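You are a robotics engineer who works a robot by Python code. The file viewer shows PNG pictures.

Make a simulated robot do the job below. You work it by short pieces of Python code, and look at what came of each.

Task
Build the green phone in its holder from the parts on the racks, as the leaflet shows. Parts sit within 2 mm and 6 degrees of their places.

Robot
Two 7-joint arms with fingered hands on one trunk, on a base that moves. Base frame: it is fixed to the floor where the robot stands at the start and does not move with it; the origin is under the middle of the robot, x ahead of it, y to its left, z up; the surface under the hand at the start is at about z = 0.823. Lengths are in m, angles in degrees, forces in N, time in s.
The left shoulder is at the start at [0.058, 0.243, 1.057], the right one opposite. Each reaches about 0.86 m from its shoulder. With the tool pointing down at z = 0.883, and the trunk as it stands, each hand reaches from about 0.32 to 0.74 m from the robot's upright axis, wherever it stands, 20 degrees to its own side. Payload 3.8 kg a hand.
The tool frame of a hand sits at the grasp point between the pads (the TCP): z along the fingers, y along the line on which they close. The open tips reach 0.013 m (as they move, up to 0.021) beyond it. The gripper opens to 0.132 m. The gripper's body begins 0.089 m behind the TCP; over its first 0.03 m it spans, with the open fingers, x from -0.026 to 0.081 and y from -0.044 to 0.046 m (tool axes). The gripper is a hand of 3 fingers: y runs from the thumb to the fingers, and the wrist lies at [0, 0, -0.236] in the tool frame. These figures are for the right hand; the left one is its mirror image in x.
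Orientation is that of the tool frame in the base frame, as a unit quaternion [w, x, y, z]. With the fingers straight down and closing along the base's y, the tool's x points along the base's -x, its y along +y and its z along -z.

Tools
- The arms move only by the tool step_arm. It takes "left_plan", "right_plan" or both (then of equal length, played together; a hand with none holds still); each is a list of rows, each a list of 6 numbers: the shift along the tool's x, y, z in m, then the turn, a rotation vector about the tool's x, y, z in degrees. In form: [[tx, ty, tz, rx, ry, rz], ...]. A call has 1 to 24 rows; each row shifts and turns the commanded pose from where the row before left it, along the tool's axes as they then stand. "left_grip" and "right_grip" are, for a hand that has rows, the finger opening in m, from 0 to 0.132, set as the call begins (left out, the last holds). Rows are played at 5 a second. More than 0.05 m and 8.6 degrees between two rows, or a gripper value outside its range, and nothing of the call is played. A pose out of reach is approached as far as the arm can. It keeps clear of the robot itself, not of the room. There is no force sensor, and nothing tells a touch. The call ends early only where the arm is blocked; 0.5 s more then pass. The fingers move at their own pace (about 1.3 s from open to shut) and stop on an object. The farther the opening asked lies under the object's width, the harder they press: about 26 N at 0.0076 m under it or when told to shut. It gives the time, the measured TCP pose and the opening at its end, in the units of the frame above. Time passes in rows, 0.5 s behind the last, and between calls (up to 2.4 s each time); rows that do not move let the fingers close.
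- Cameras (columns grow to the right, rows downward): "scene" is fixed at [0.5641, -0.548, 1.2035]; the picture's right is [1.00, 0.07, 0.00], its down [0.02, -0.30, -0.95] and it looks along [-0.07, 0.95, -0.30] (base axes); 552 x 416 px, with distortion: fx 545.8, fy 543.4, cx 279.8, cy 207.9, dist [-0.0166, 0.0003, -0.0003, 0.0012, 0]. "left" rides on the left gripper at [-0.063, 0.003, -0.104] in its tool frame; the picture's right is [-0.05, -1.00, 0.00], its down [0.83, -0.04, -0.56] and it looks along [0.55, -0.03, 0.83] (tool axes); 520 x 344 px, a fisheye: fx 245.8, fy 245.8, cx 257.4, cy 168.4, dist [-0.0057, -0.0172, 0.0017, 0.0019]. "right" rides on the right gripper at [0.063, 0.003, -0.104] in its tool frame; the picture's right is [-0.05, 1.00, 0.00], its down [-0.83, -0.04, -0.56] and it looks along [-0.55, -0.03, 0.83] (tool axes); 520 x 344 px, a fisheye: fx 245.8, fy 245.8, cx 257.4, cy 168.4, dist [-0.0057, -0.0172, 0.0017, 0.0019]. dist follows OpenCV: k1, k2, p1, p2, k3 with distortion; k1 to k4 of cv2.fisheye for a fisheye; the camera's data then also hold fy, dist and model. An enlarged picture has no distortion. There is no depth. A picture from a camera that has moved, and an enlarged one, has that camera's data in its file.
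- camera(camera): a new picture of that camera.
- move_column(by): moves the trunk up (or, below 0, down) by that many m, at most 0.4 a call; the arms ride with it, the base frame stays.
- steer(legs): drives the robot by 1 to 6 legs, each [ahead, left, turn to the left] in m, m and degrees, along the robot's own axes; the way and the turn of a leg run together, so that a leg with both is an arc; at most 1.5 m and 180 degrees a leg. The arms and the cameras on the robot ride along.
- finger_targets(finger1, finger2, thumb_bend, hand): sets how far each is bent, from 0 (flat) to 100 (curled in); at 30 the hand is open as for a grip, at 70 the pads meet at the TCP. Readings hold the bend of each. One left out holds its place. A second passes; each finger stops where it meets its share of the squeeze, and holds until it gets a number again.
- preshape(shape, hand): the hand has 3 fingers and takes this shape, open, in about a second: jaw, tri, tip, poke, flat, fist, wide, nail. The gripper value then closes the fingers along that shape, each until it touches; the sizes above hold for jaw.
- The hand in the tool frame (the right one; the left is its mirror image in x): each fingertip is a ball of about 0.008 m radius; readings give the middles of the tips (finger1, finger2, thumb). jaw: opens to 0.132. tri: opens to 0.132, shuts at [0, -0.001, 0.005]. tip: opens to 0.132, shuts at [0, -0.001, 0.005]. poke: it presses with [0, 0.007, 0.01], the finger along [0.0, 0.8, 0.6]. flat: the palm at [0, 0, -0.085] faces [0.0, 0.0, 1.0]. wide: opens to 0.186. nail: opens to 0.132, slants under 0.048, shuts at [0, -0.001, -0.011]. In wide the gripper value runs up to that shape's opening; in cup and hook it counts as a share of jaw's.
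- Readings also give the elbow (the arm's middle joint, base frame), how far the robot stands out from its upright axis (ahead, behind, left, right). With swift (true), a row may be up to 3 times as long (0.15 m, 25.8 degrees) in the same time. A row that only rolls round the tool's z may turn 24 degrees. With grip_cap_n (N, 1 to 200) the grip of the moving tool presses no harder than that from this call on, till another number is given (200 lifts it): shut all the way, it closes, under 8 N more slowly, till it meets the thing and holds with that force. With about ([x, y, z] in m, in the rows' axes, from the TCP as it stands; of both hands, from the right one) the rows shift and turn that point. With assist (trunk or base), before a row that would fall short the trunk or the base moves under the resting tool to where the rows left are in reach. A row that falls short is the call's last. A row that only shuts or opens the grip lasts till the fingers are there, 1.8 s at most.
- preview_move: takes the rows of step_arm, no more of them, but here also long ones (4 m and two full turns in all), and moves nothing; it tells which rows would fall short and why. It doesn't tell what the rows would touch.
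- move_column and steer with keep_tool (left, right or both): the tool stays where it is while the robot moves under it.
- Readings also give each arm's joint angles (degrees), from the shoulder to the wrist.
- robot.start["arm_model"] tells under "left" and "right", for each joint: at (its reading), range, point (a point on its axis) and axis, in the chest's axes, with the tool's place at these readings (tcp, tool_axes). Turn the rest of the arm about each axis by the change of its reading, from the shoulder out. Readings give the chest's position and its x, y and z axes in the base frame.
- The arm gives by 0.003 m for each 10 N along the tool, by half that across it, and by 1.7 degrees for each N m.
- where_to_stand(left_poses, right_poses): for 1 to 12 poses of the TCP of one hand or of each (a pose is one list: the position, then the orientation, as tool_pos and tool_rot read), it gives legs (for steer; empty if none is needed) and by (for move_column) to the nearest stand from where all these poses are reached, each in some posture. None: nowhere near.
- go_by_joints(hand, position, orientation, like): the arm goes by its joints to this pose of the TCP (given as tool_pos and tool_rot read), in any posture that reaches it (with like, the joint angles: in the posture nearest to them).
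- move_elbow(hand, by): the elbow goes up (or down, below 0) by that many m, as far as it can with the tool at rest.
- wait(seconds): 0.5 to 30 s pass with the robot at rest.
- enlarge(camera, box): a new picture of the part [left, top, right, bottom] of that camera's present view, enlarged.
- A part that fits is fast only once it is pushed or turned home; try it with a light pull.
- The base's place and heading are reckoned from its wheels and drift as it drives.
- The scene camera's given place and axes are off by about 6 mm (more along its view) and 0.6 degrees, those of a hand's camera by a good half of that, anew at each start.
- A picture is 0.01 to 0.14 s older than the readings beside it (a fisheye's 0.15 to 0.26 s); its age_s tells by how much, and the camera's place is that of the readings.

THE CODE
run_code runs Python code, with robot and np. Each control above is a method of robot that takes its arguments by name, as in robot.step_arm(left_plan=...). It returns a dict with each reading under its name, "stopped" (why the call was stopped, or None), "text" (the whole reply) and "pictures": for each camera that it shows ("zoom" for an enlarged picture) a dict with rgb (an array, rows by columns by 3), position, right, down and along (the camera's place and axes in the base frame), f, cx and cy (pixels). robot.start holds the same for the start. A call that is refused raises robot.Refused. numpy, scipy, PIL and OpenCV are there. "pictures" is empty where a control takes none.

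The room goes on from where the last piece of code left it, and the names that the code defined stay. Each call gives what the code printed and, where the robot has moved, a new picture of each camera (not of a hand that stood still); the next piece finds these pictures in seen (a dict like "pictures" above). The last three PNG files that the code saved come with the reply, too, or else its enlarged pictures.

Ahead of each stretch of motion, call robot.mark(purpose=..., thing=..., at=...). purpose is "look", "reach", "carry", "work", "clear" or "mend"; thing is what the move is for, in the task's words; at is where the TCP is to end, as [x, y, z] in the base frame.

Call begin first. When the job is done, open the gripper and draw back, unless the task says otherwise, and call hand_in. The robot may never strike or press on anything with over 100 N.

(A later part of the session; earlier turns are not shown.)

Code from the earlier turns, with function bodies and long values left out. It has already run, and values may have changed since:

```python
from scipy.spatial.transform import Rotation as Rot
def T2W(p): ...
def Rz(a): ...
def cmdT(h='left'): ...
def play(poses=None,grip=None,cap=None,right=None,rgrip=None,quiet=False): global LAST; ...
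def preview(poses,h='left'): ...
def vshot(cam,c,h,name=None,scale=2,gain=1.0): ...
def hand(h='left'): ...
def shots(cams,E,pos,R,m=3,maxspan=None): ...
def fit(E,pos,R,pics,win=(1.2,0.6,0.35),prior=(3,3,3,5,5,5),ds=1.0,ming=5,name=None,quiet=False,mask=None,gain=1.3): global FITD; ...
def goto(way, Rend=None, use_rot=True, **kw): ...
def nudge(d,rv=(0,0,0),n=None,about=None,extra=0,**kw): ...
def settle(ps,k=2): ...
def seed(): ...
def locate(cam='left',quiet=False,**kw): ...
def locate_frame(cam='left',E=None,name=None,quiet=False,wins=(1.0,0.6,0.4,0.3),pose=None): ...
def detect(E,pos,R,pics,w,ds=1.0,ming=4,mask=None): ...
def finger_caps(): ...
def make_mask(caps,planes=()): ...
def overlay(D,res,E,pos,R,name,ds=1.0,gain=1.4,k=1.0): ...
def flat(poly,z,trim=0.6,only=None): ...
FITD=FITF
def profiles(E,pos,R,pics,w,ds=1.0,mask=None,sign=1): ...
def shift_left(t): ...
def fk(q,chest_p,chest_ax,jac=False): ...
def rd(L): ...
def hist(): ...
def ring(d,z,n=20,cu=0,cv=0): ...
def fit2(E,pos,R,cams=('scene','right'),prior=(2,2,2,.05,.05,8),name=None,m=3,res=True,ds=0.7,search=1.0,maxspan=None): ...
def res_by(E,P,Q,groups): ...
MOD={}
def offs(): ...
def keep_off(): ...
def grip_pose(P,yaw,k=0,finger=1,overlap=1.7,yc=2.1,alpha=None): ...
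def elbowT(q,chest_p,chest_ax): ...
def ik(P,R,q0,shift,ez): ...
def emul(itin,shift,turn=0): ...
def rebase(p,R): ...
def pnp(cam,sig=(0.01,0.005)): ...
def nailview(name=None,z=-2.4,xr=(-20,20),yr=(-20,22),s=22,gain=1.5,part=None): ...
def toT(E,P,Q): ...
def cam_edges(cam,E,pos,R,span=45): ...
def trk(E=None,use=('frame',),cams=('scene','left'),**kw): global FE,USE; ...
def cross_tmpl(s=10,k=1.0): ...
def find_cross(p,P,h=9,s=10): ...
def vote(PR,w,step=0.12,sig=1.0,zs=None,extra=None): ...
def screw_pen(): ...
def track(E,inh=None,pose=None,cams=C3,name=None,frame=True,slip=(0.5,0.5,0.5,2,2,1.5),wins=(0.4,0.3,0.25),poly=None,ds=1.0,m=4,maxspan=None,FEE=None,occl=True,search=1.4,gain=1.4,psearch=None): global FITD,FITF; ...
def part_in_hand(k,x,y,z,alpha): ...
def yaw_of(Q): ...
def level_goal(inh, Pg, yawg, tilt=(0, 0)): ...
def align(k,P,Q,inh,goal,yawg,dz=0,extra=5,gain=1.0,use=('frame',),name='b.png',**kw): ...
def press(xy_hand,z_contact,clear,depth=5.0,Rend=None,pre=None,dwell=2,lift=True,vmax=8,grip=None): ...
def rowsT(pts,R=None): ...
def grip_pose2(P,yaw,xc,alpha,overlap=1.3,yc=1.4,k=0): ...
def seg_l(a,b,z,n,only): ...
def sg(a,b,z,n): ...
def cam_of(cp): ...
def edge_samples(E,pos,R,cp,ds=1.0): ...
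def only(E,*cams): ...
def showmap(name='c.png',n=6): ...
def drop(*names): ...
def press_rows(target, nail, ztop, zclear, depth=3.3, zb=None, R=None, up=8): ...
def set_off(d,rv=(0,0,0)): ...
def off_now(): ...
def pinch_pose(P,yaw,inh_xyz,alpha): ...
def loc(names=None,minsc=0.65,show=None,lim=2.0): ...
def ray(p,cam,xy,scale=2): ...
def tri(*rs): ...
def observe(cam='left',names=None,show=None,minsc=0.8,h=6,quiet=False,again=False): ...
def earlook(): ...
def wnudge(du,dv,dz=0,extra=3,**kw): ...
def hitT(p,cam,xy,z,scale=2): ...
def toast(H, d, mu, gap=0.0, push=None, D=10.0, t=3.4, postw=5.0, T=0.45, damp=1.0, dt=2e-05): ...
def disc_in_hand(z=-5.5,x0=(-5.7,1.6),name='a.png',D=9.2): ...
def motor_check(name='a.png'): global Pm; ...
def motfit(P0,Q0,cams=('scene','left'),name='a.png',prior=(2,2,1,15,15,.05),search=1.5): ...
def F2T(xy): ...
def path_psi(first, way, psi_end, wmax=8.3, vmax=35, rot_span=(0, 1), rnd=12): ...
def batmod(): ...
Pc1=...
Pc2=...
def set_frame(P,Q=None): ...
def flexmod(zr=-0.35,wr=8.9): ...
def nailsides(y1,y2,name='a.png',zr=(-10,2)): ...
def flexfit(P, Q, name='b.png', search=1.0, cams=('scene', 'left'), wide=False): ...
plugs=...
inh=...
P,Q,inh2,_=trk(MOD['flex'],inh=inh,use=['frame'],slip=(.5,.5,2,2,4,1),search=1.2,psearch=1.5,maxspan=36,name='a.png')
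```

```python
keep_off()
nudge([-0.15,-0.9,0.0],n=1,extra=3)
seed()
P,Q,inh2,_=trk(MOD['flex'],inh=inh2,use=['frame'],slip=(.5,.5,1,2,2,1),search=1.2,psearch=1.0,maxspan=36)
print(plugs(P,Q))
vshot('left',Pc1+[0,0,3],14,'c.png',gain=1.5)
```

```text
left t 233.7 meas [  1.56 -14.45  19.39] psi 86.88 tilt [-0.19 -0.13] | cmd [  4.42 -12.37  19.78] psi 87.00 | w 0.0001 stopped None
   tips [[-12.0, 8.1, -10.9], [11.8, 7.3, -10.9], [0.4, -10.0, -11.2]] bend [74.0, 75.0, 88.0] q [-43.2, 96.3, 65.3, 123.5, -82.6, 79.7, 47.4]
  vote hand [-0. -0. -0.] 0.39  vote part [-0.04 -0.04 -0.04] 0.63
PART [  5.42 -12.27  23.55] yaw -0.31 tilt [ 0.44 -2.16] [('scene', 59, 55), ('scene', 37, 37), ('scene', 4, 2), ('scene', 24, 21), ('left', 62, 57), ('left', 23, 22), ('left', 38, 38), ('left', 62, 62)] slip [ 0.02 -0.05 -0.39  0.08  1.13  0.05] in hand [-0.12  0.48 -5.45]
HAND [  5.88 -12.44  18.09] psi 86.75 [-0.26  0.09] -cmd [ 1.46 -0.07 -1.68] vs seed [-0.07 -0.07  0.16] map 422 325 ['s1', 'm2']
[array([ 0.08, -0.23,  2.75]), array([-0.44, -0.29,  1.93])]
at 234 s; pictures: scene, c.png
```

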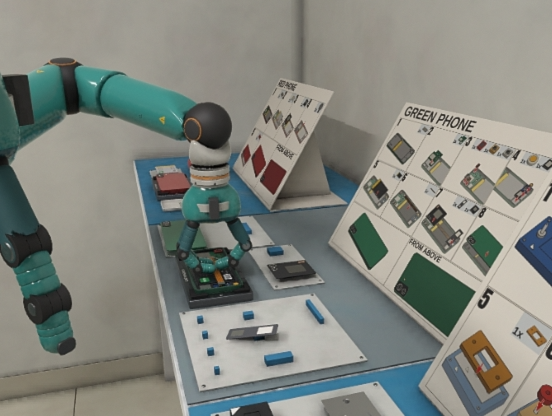

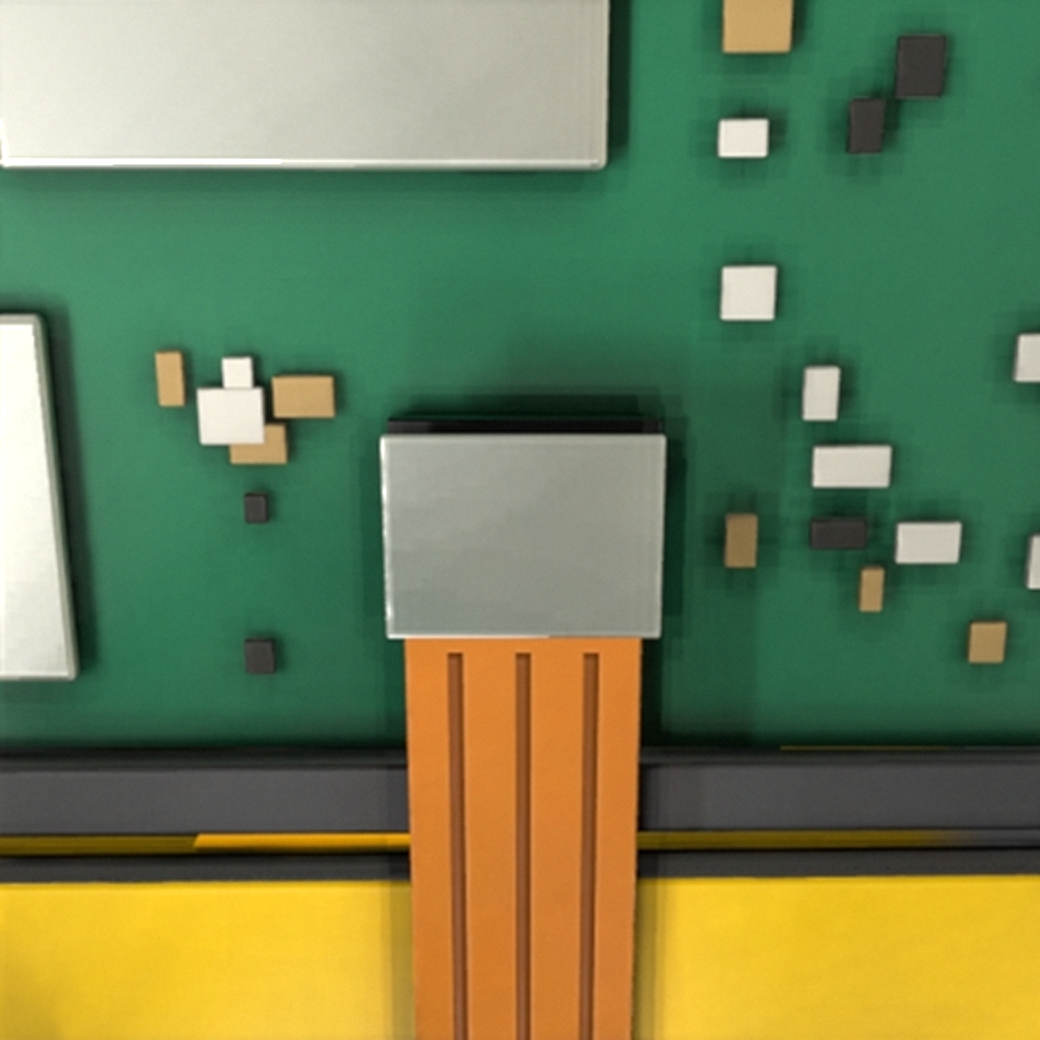

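```python
robot.mark(purpose='clear',thing='flex cable',at=T2W(hand()[0]).tolist())
keep_off()
play([cmdT()]*2,grip=9,cap=200)
seed()
trk(None,use=['frame'],search=0.8)
P,Q,_=flexfit(np.array([5.6,-12.2,21.6]),Rz(-0.3),name='a.png',search=1.5,wide=True)
print(P.round(2),yaw_of(Q),np.degrees(Rot.from_matrix(Q).as_rotvec()).round(2),plugs(P,Q))
vshot('scene',Pc2+[0,12,3],18,'b.png',gain=1.5)
vshot('left',Pc1+[0,0,3],14,'c.png',gain=1.5)
```

```text
left t 235.1 meas [  1.6  -14.35  19.39] psi 86.88 tilt [-0.19 -0.13] | cmd [  4.42 -12.37  19.78] psi 87.00 | w 0.0088 stopped None
   tips [[-12.0, 12.9, -10.6], [11.4, 12.6, -11.3], [0.0, -15.2, -12.7]] bend [73.0, 72.0, 57.0] q [-43.2, 96.3, 65.3, 123.5, -82.6, 79.7, 47.4]
  vote hand [0.04 0.04 0.04] 0.37
HAND [  5.88 -12.36  18.14] psi 86.74 [-0.21  0.12] -cmd [ 1.46  0.01 -1.64] vs seed [0.   0.08 0.05] map 441 320 ['s1', 'm2']
score 0.29 dy -0.0
fit [  6.51 -11.54  21.17] yaw -0.21 tilt [0.02 0.13] [('scene', 40, 32), ('scene', 54, 54), ('scene', 82, 73), ('scene', 58, 46), ('left', 41, 33), ('left', 44, 39), ('left', 66, 56), ('left', 54, 49)]
[  5.88 -12.36  18.14] in hand [-0.85 -0.57 -3.03] yaw rel 3.05
[  6.51 -11.54  21.17] -0.20915206020650018 [ 0.02  0.13 -0.21] [array([ 0.99,  0.49, -0.04]), array([ 0.61,  0.42, -0.06])]
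at 235 s; pictures: scene, left, a.png, b.png, c.png
```

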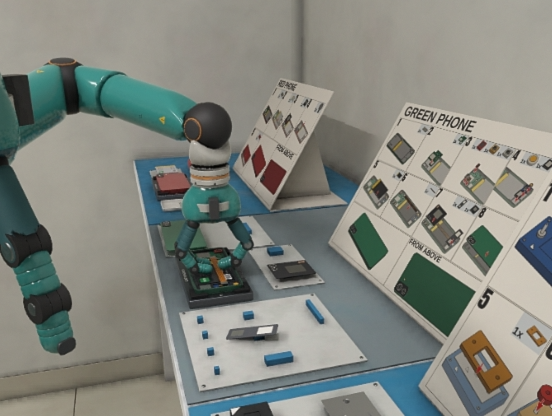

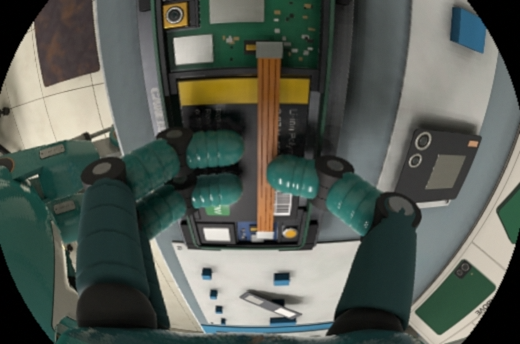

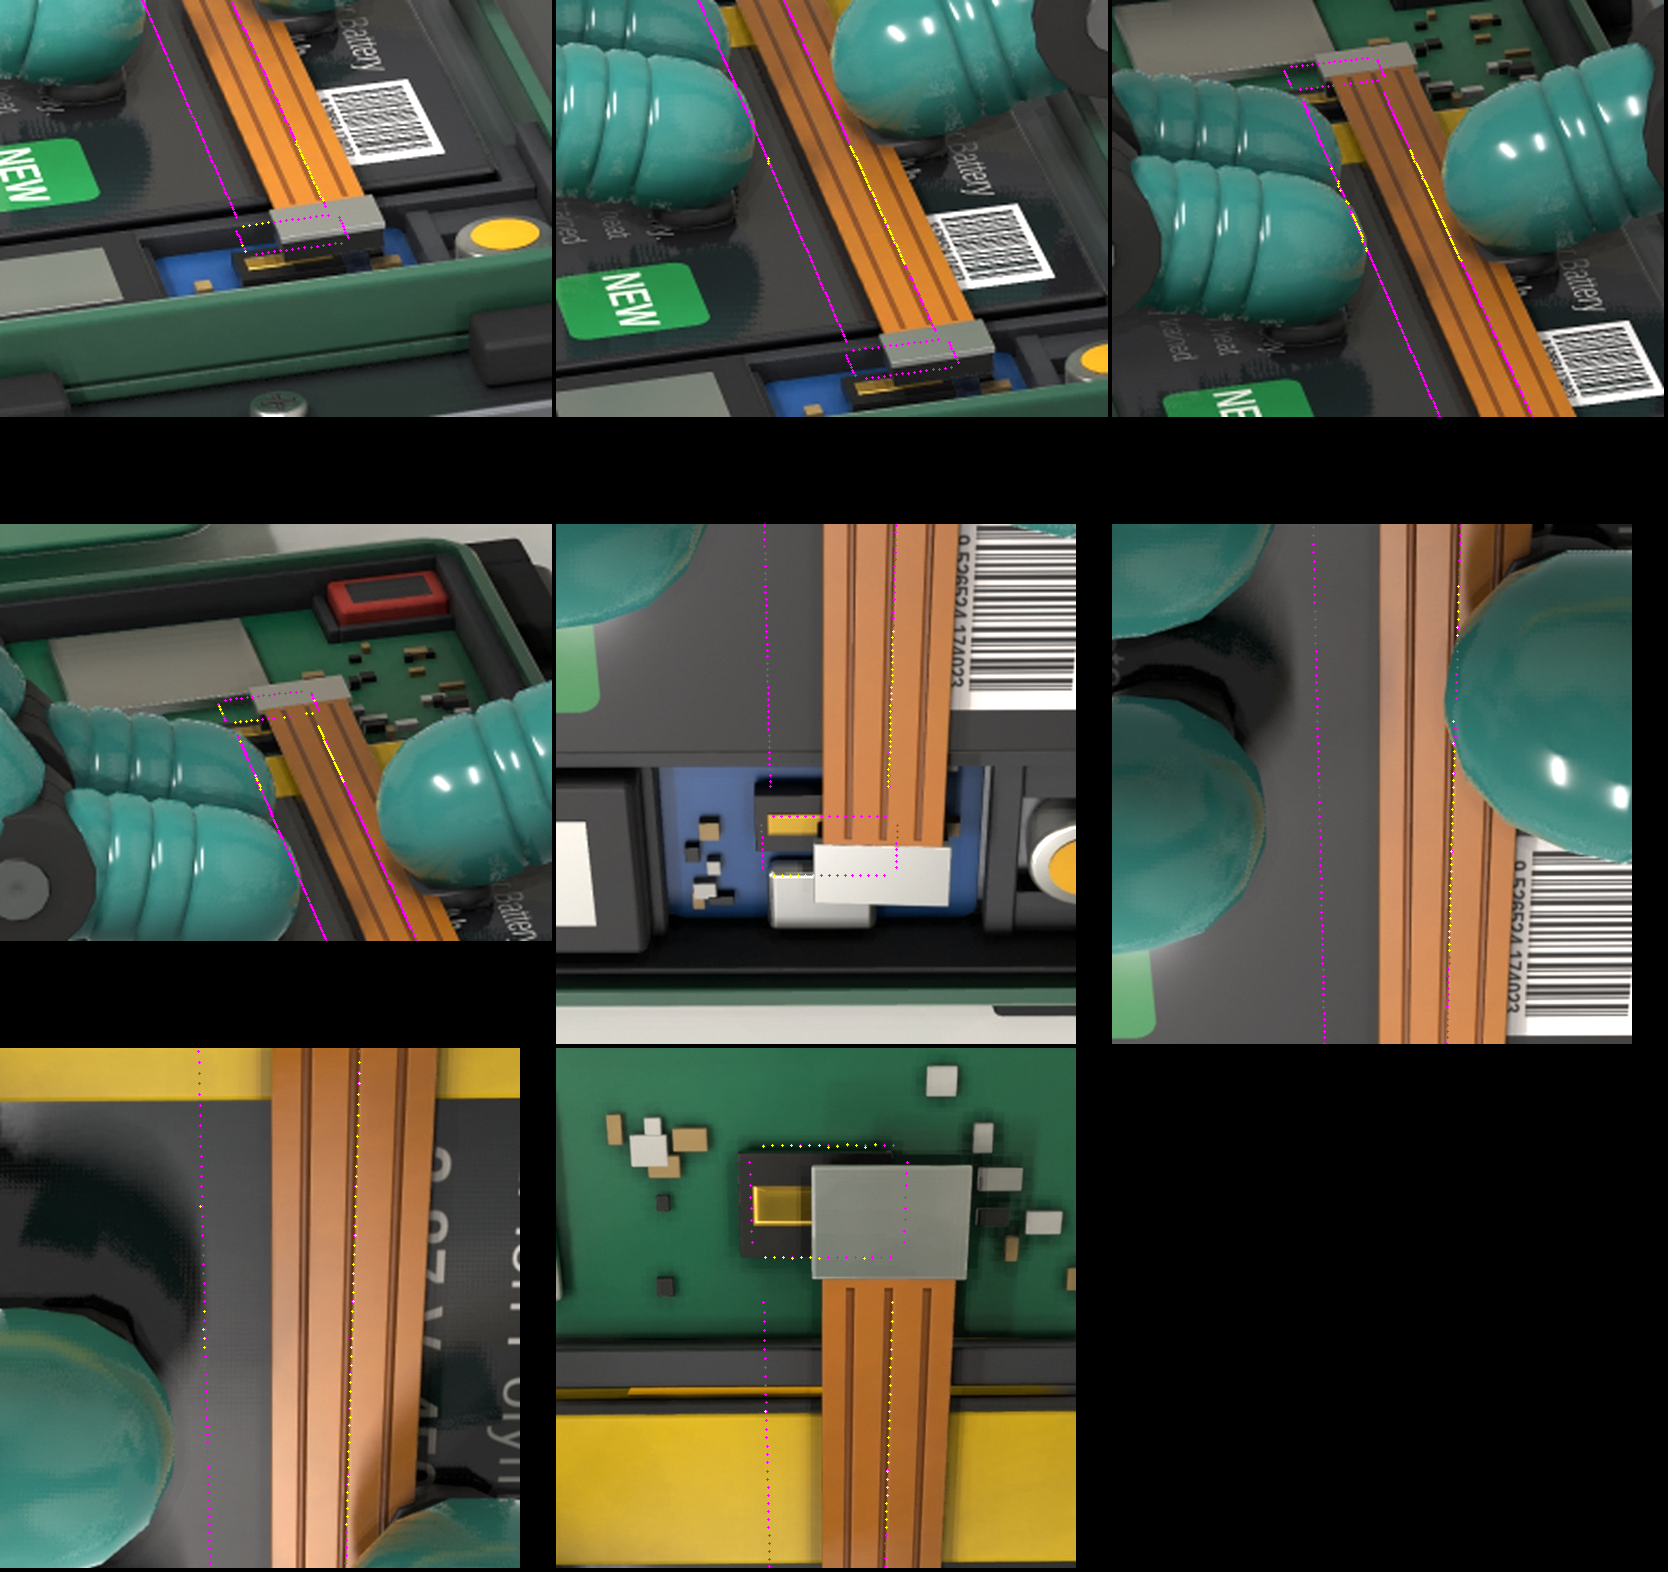

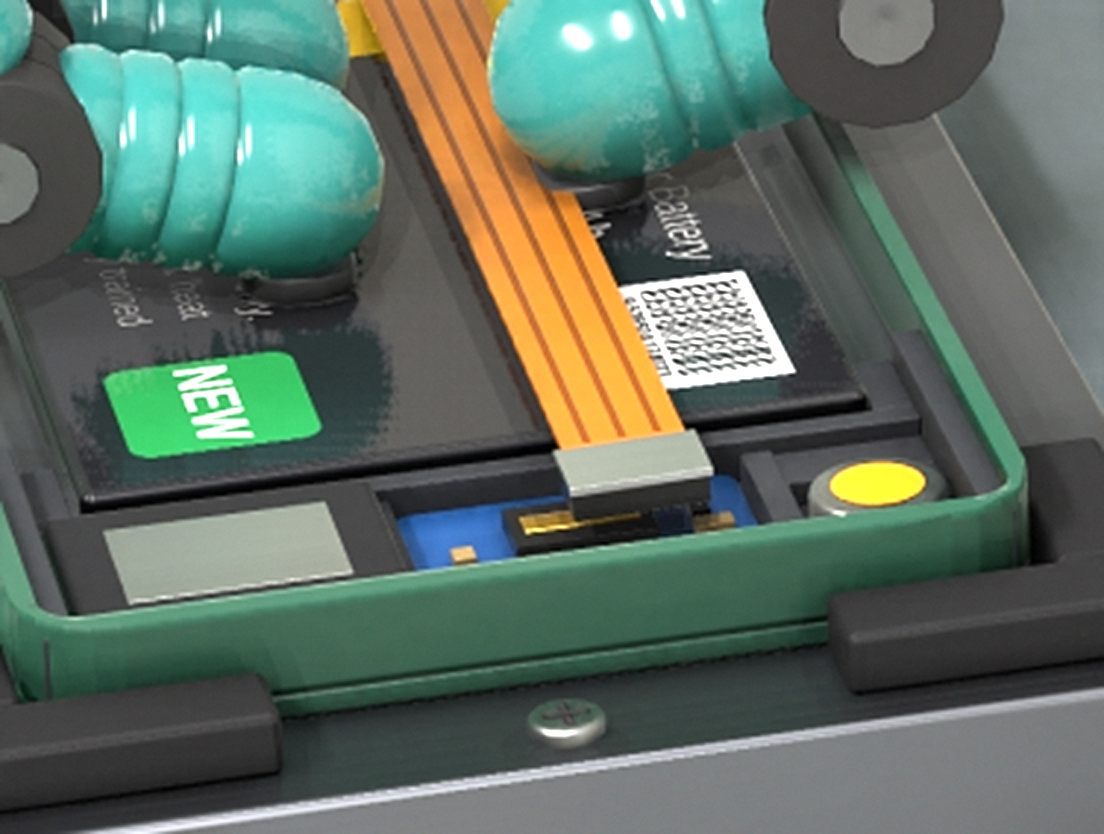

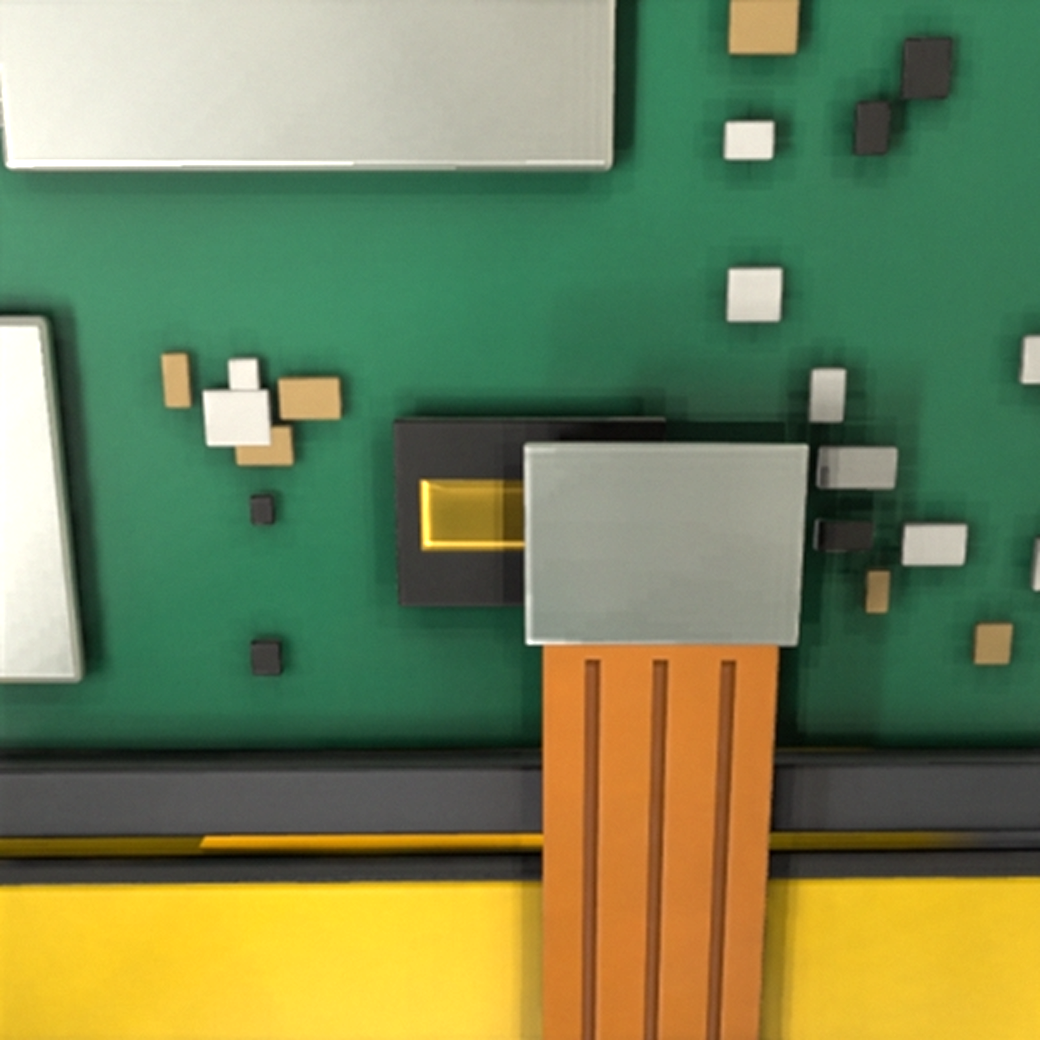

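```python
P,Q,inh3=flexfit(np.array([10.3,-12.5,23.4]),Rz(0.2),name='a.png',search=1.5,wide=True)
print(P.round(2),yaw_of(Q),np.degrees(Rot.from_matrix(Q).as_rotvec()).round(2),plugs(P,Q))
p,R=hand()
vshot('scene',P+[4,0,-1],7,'b.png',gain=2.0)
vshot('left',P+[4,2,-1],8,'c.png',gain=2.0)
```

```text
score 0.31 dy -0.4
fit [ 10.54 -12.57  23.04] yaw -0.27 tilt [-0.13 -1.67] [('scene', 37, 24), ('scene', 20, 8), ('scene', 11, 7), ('scene', 57, 42), ('left', 100, 97), ('left', 78, 77), ('left', 98, 96), ('left', 100, 98)]
[  5.88 -12.36  18.14] in hand [-0.04 -4.66 -4.91] yaw rel 2.99
[ 10.54 -12.57  23.04] -0.2718609604159315 [-0.12 -1.67 -0.27] [array([ 5.17, -0.55,  1.71]), array([ 4.67, -0.62,  1.94])]
at 235 s; pictures: a.png, b.png, c.png
```

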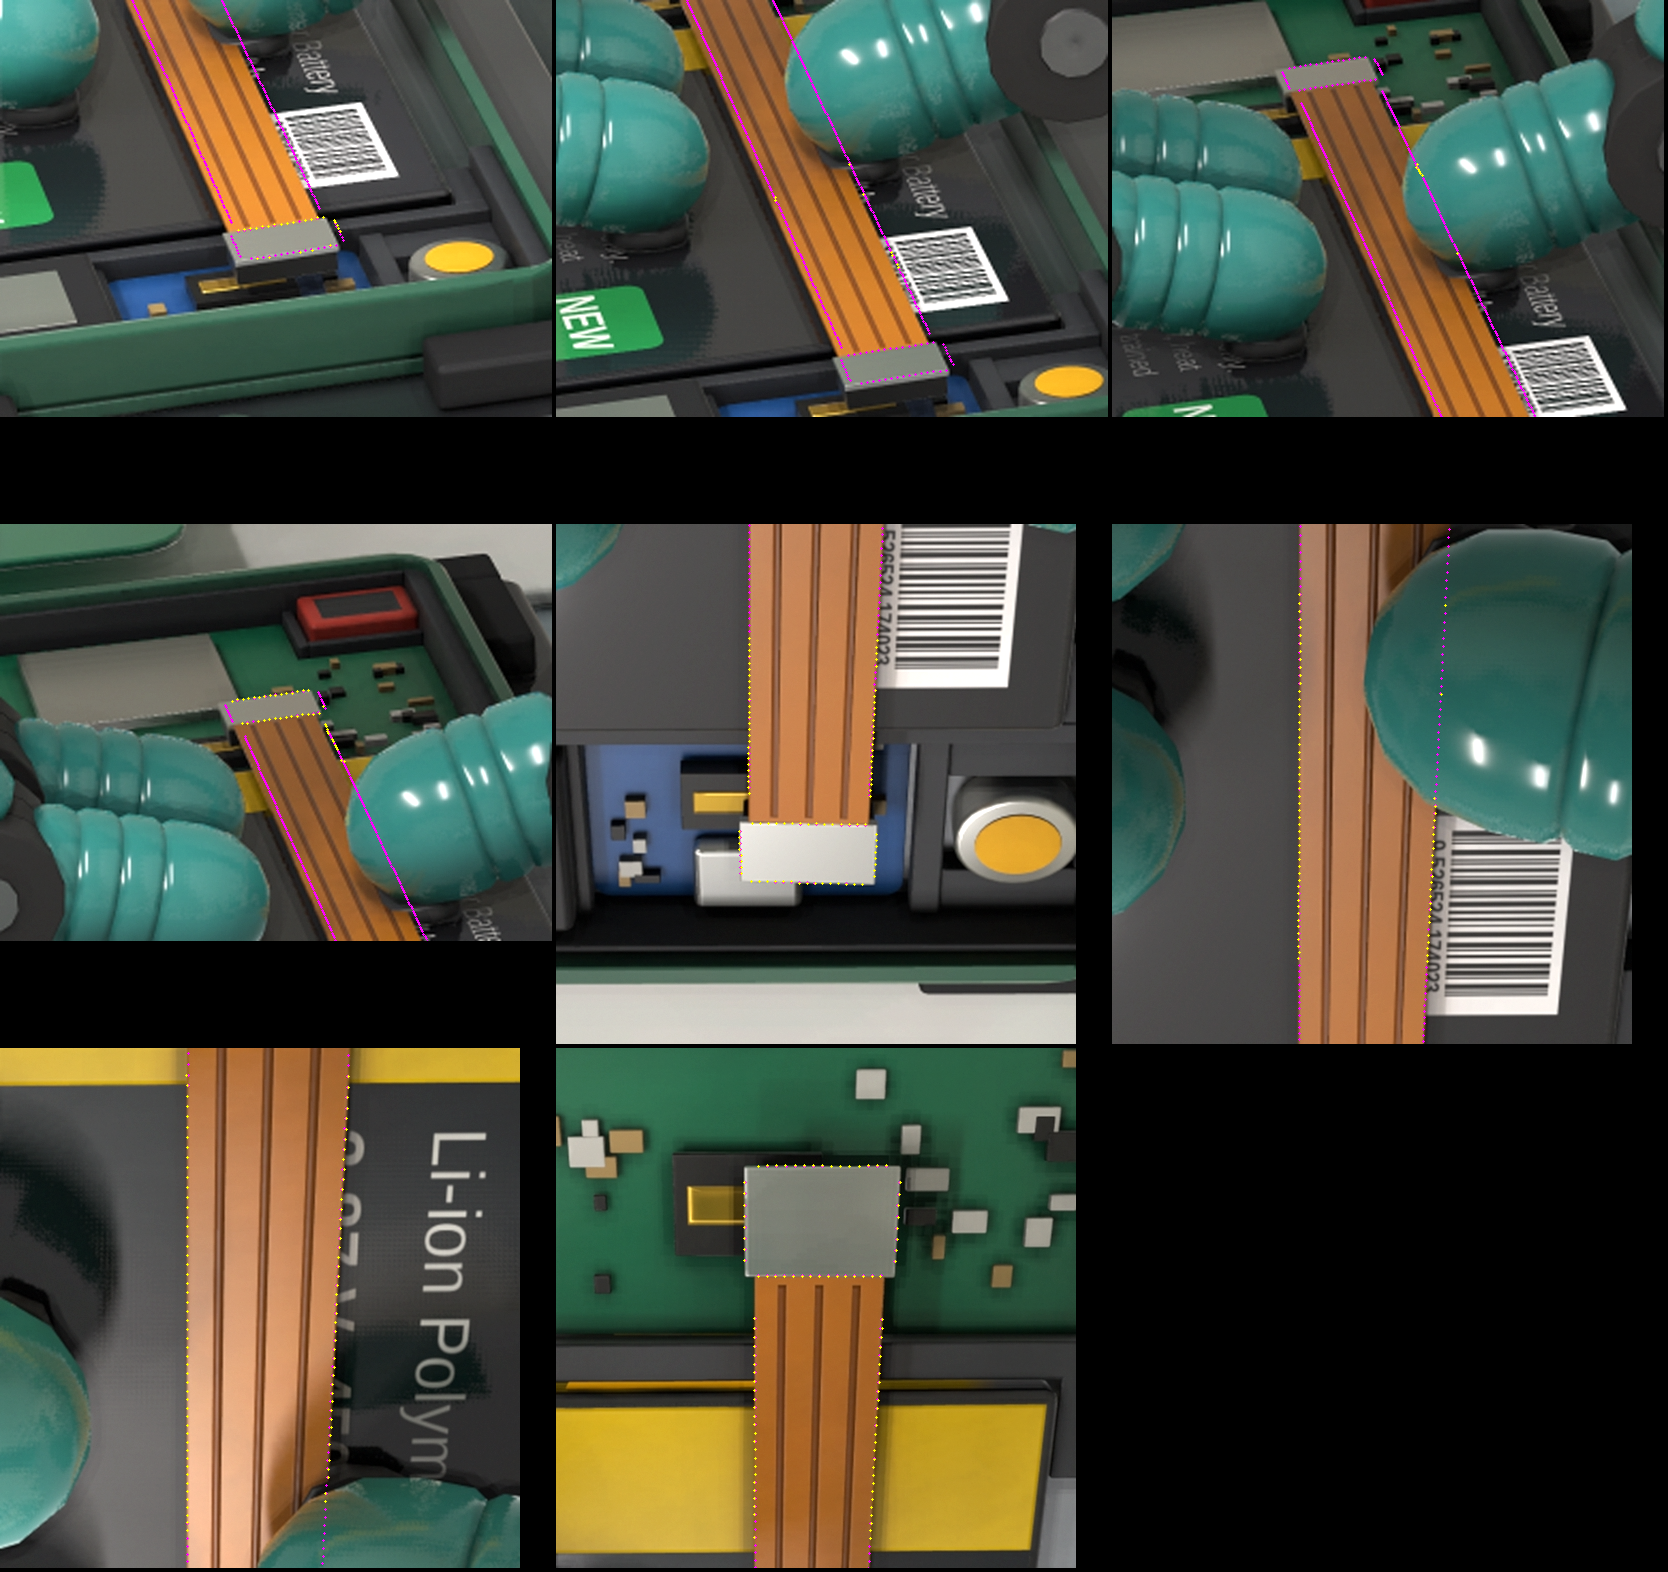

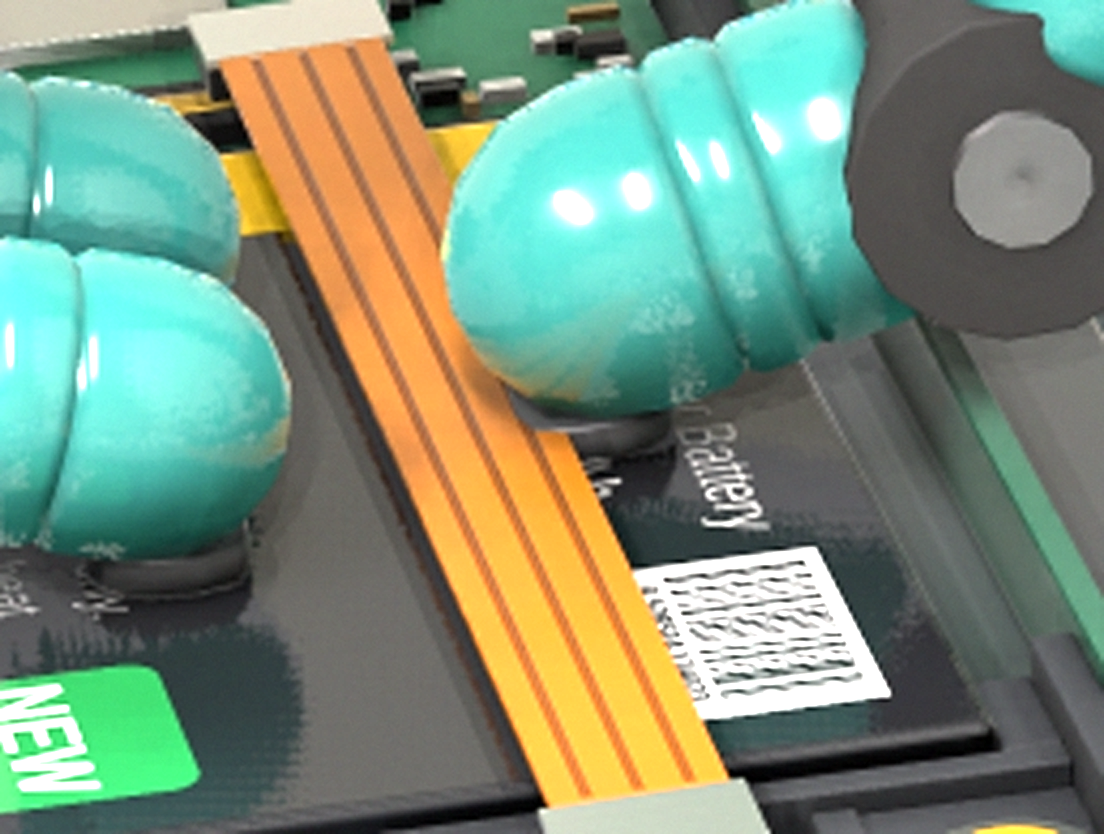

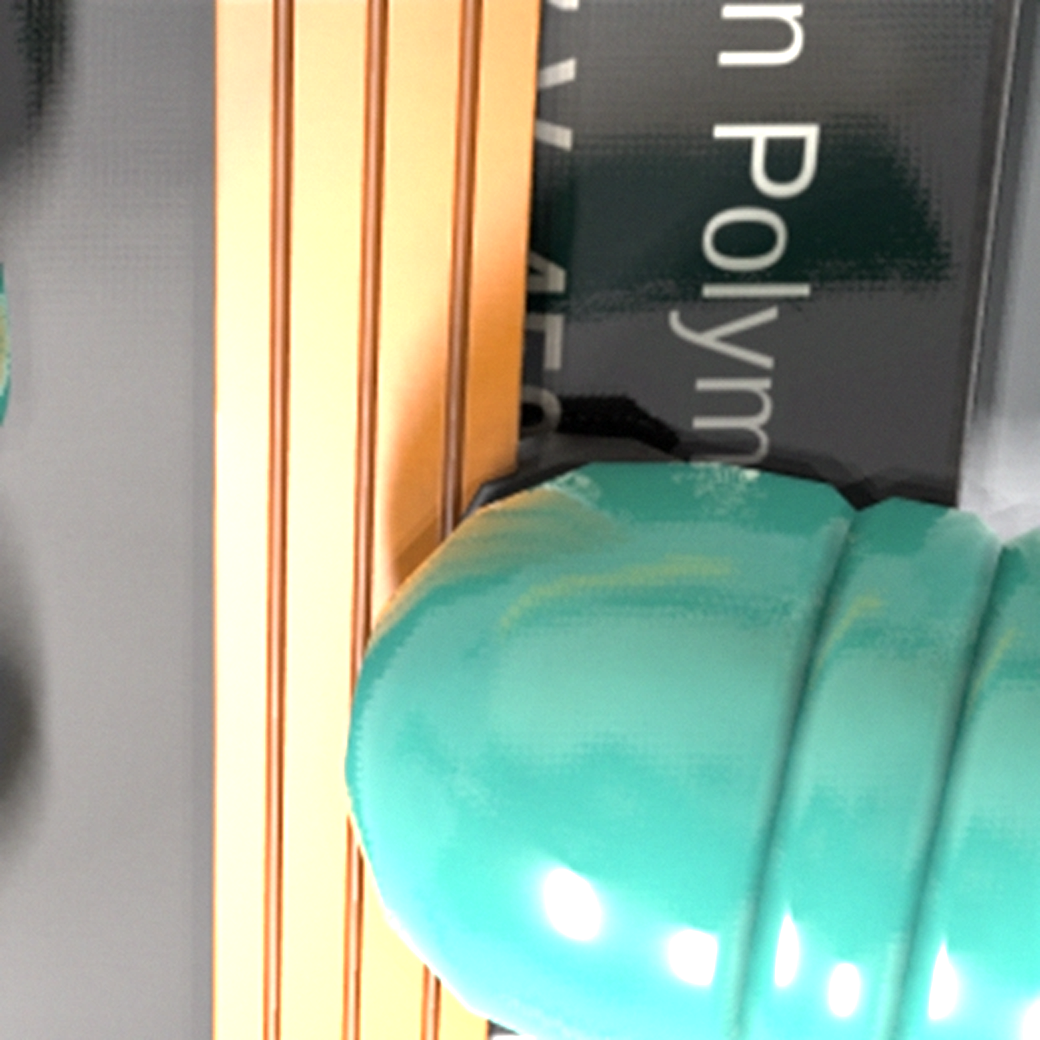

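```python
robot.mark(purpose='mend',thing='flex cable',at=T2W([-24,-10.4,23.6]).tolist())
keep_off()
ps=goto([[5.0,-12.3,25.5],[-24.0,-10.4,27.5]],vmax=12,rnd=5)
preview(ps)
play(ps)
play([cmdT()]*4,grip=55)
seed()
trk(None,use=['frame'],search=1.2)
p,R=hand()
vshot('scene',p+R@[0,-29.7,0],14,'b.png',gain=1.6)
vshot('scene',Pc2+[0,6,3],14,'a.png',gain=1.6)
vshot('left',Pc1+[0,0,3],14,'c.png',gain=1.5)
```

```text
left t 236.4 meas [-27.54 -14.79  28.99] psi 86.88 tilt [-0.13 -0.22] | cmd [-25.46 -10.41  29.14] psi 87.00 | w 0.0084 stopped None
   tips [[-12.0, 12.9, -10.6], [11.4, 12.6, -11.3], [0.0, -13.0, -12.0]] bend [73.0, 72.0, 58.0] q [-42.4, 91.3, 67.5, 129.5, -82.9, 83.2, 49.4]
left t 237.8 meas [-27.47 -14.6   28.89] psi 86.88 tilt [-0.19 -0.13] | cmd [-25.46 -10.41  29.14] psi 87.00 | w 0.0552 stopped None
   tips [[-12.0, 35.0, -6.0], [12.1, 35.4, -6.9], [0.1, -37.3, -6.5]] bend [56.0, 56.0, 42.0] q [-42.4, 91.3, 67.5, 129.4, -82.9, 83.2, 49.3]
  vote hand [-0. -0. -0.] 0.4
HAND [-23.23 -10.23  26.91] psi 86.71 [-0.19  0.12] -cmd [ 2.23  0.18 -2.22] vs seed [ 0.77  0.17 -0.59] map 579 463 ['s1']
at 238 s; pictures: scene, left, b.png, a.png, c.png
```

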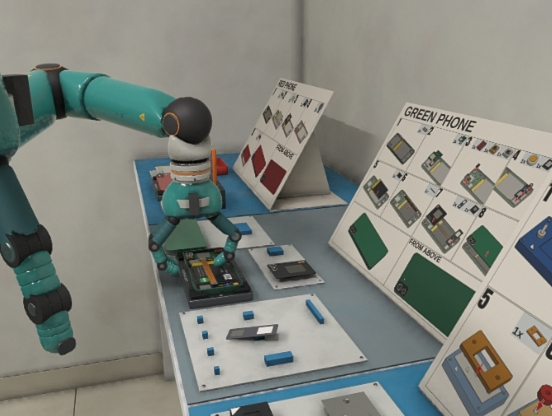

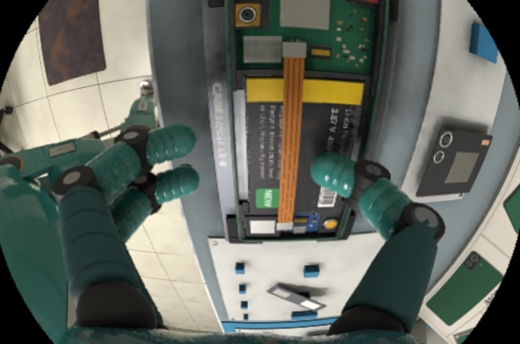

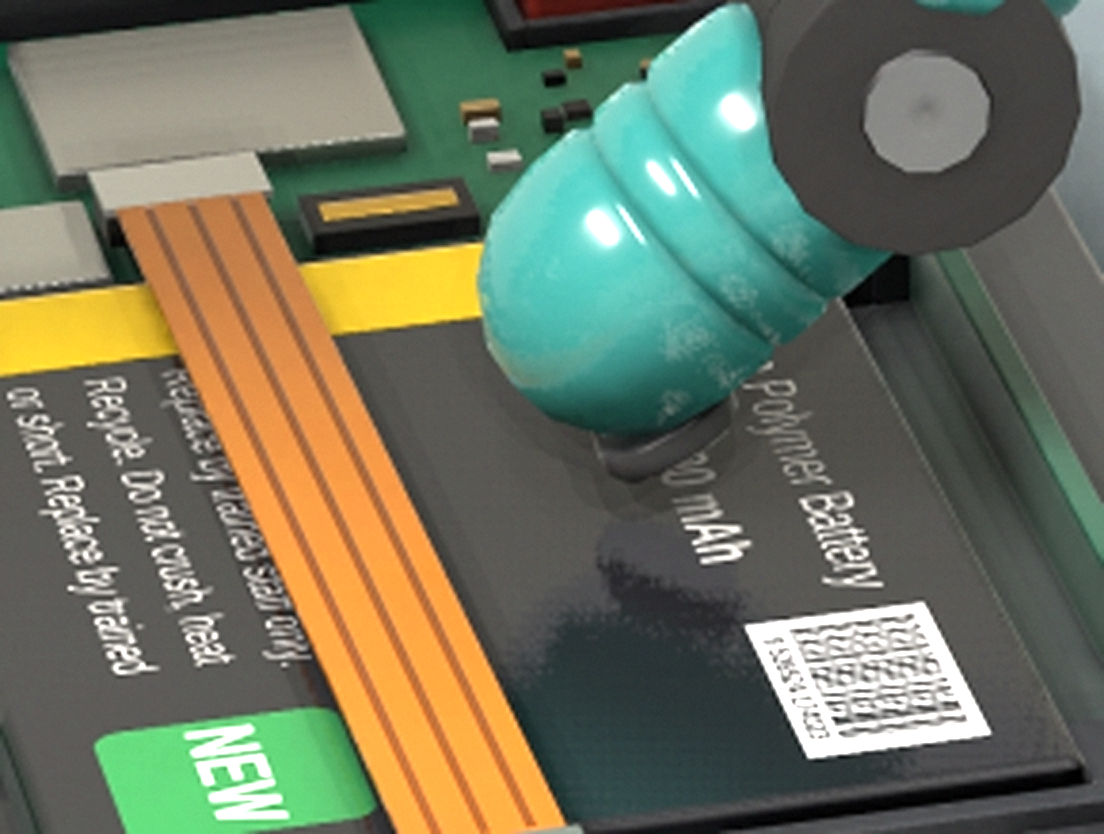

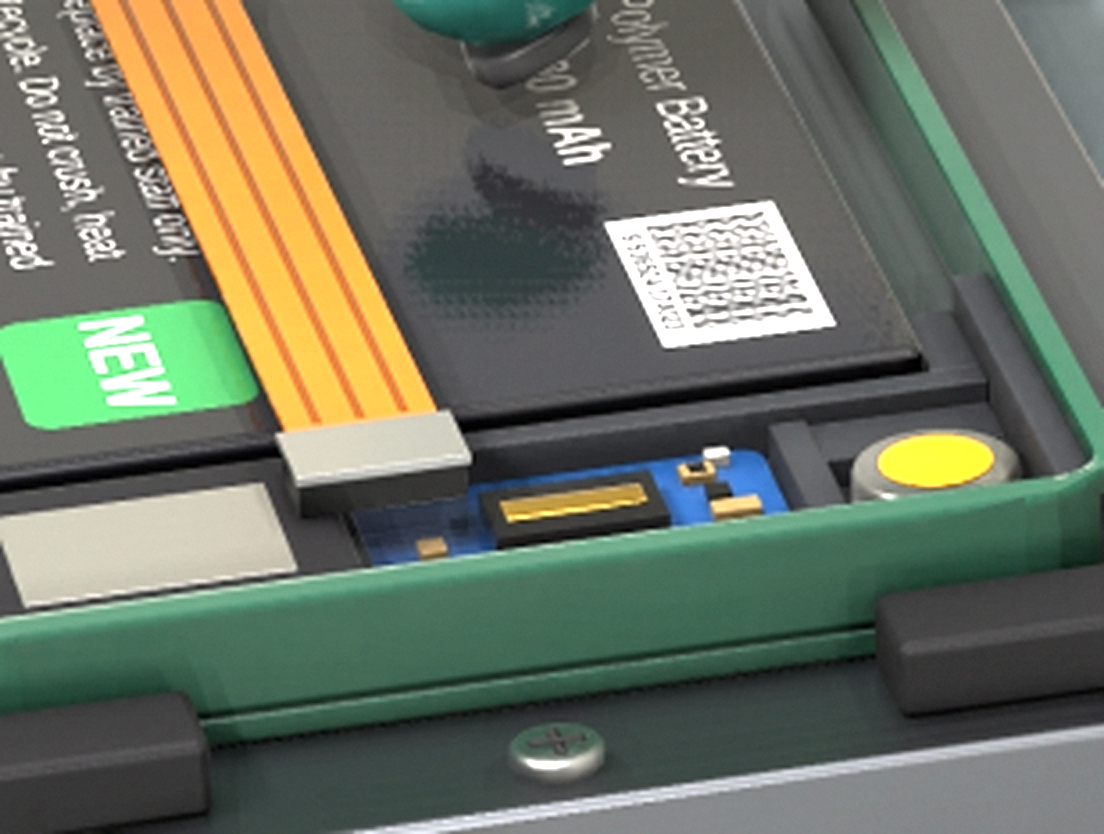

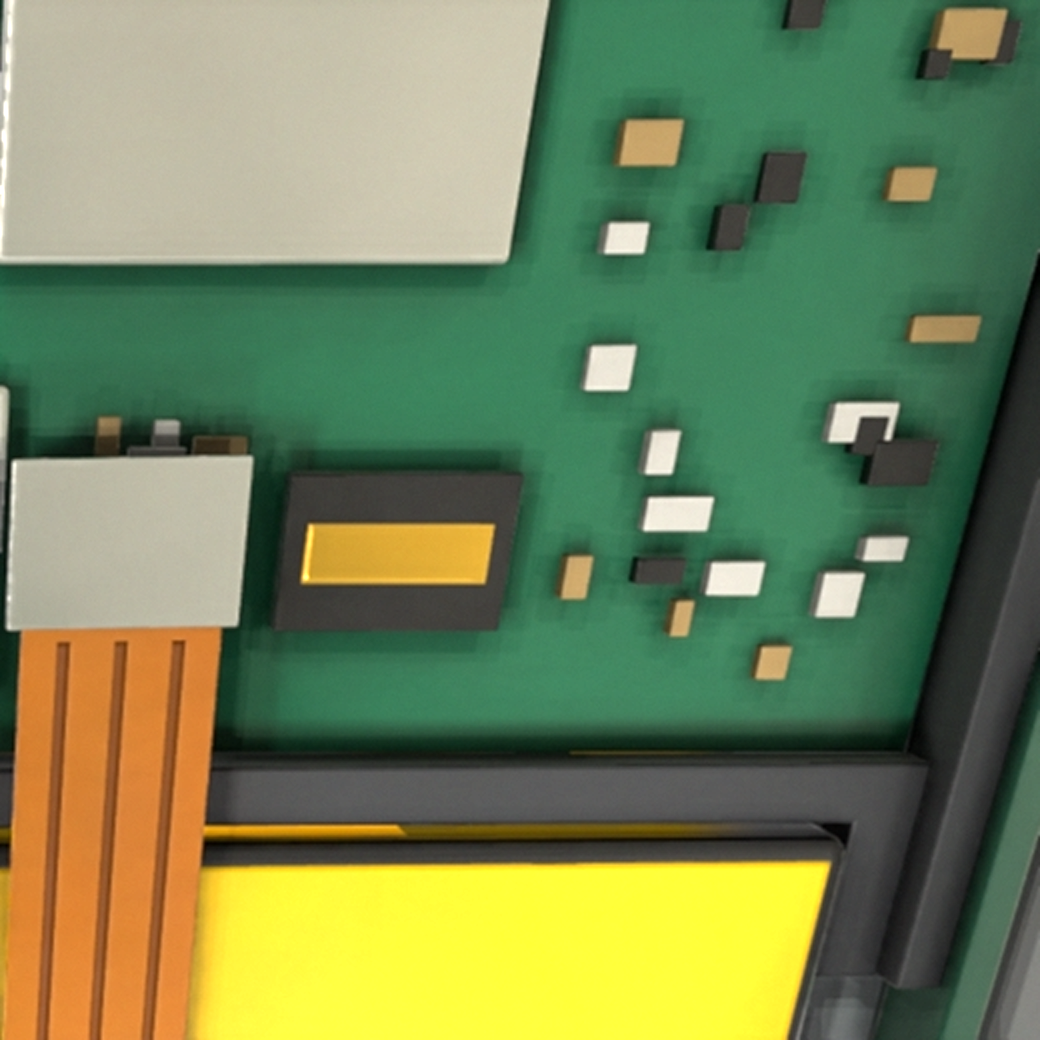

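```python
keep_off()
best=None
E=MOD['flex']
P0=np.array([-6.6,-11.8,22.2]); 
pics=shots(('scene','left'),E,P0,np.eye(3),m=6,maxspan=36); mk=make_mask(finger_caps())
for dy in np.arange(-1.6,1.7,0.4):
  for pt in (-1.0,-1.5,-2.0):
    Q2=Rz(dy)@Rot.from_rotvec(np.radians([pt,0,0])).as_matrix(); t,sc=vote(profiles(E,P0,Q2,pics,2.0,0.8,mk),2.0)
    if best is None or sc>best[0]: best=(sc,P0+t,Q2,dy,pt)
print(best[0],best[1],best[3:])
P,Q=fit(E,best[1],best[2],pics,win=(0.6,0.4,0.3,0.25),prior=(1,1,1,2,8,1),ds=0.6,ming=3)
overlay(*FITD,E,P,Q,'a.png',0.6,gain=1.2)
print(P.round(2),np.degrees(Rot.from_matrix(Q).as_rotvec()).round(2),plugs(P,Q))
for e in E: print({k:(np.round(v,2) if not isinstance(v,(str,type(None),list,tuple)) else v) for k,v in e.items()})
```

```text
0.5167262694726513 [ -6.44 -11.76  23.32] (np.float64(0.39999999999999947), -1.5)
fit [ -6.45 -11.8   23.09] yaw 0.60 tilt [-1.14 -3.61] [('scene', 89, 80), ('scene', 104, 104), ('scene', 104, 103), ('scene', 90, 62), ('left', 79, 71), ('left', 103, 103), ('left', 104, 102), ('left', 72, 72)]
[ -6.45 -11.8   23.09] [-1.16 -3.6   0.56] [array([-12.48,   0.15,   0.79]), array([-11.49,   0.12,   2.97])]
{'a': array([ 5.15, 50.15]), 'b': array([ 5.15, 55.55]), 'n': array([ 1., -0.,  0.]), 'z0': np.int64(0), 'z1': np.int64(0), 'only': None}
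{'a': array([ 4.55, 56.15]), 'b': array([-4.55, 56.15]), 'n': array([0., 1., 0.]), 'z0': np.int64(0), 'z1': np.int64(0), 'only': None}
{'a': array([-5.15, 55.55]), 'b': array([-5.15, 50.15]), 'n': array([-1., -0.,  0.]), 'z0': np.int64(0), 'z1': np.int64(0), 'only': None}
{'a': array([-4.55, 49.55]), 'b': array([ 4.55, 49.55]), 'n': array([ 0., -1.,  0.]), 'z0': np.int64(0), 'z1': np.int64(0), 'only': None}
{'a': array([  5.15, -55.55]), 'b': array([  5.15, -50.15]), 'n': array([ 1., -0.,  0.]), 'z0': np.int64(0), 'z1': np.int64(0), 'only': None}
{'a': array([  4.55, -49.55]), 'b': array([ -4.55, -49.55]), 'n': array([0., 1., 0.]), 'z0': np.int64(0), 'z1': np.int64(0), 'only': None}
{'a': array([ -5.15, -50.15]), 'b': array([ -5.15, -55.55]), 'n': array([-1., -0.,  0.]), 'z0': np.int64(0), 'z1': np.int64(0), 'only': None}
{'a': array([ -4.55, -56.15]), 'b': array([  4.55, -56.15]), 'n': array([ 0., -1.,  0.]), 'z0': np.int64(0), 'z1': np.int64(0), 'only': None}
{'a': array([  4.45, -47.  ]), 'b': array([ 4.45, 47.  ]), 'n': array([1., 0., 0.]), 'z0': np.float64(-0.35), 'z1': np.float64(-0.35)}
{'a': array([ -4.45, -47.  ]), 'b': array([-4.45, 47.  ]), 'n': array([-1.,  0.,  0.]), 'z0': np.float64(-0.35), 'z1': np.float64(-0.35)}
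at 238 s; pictures: a.png
```

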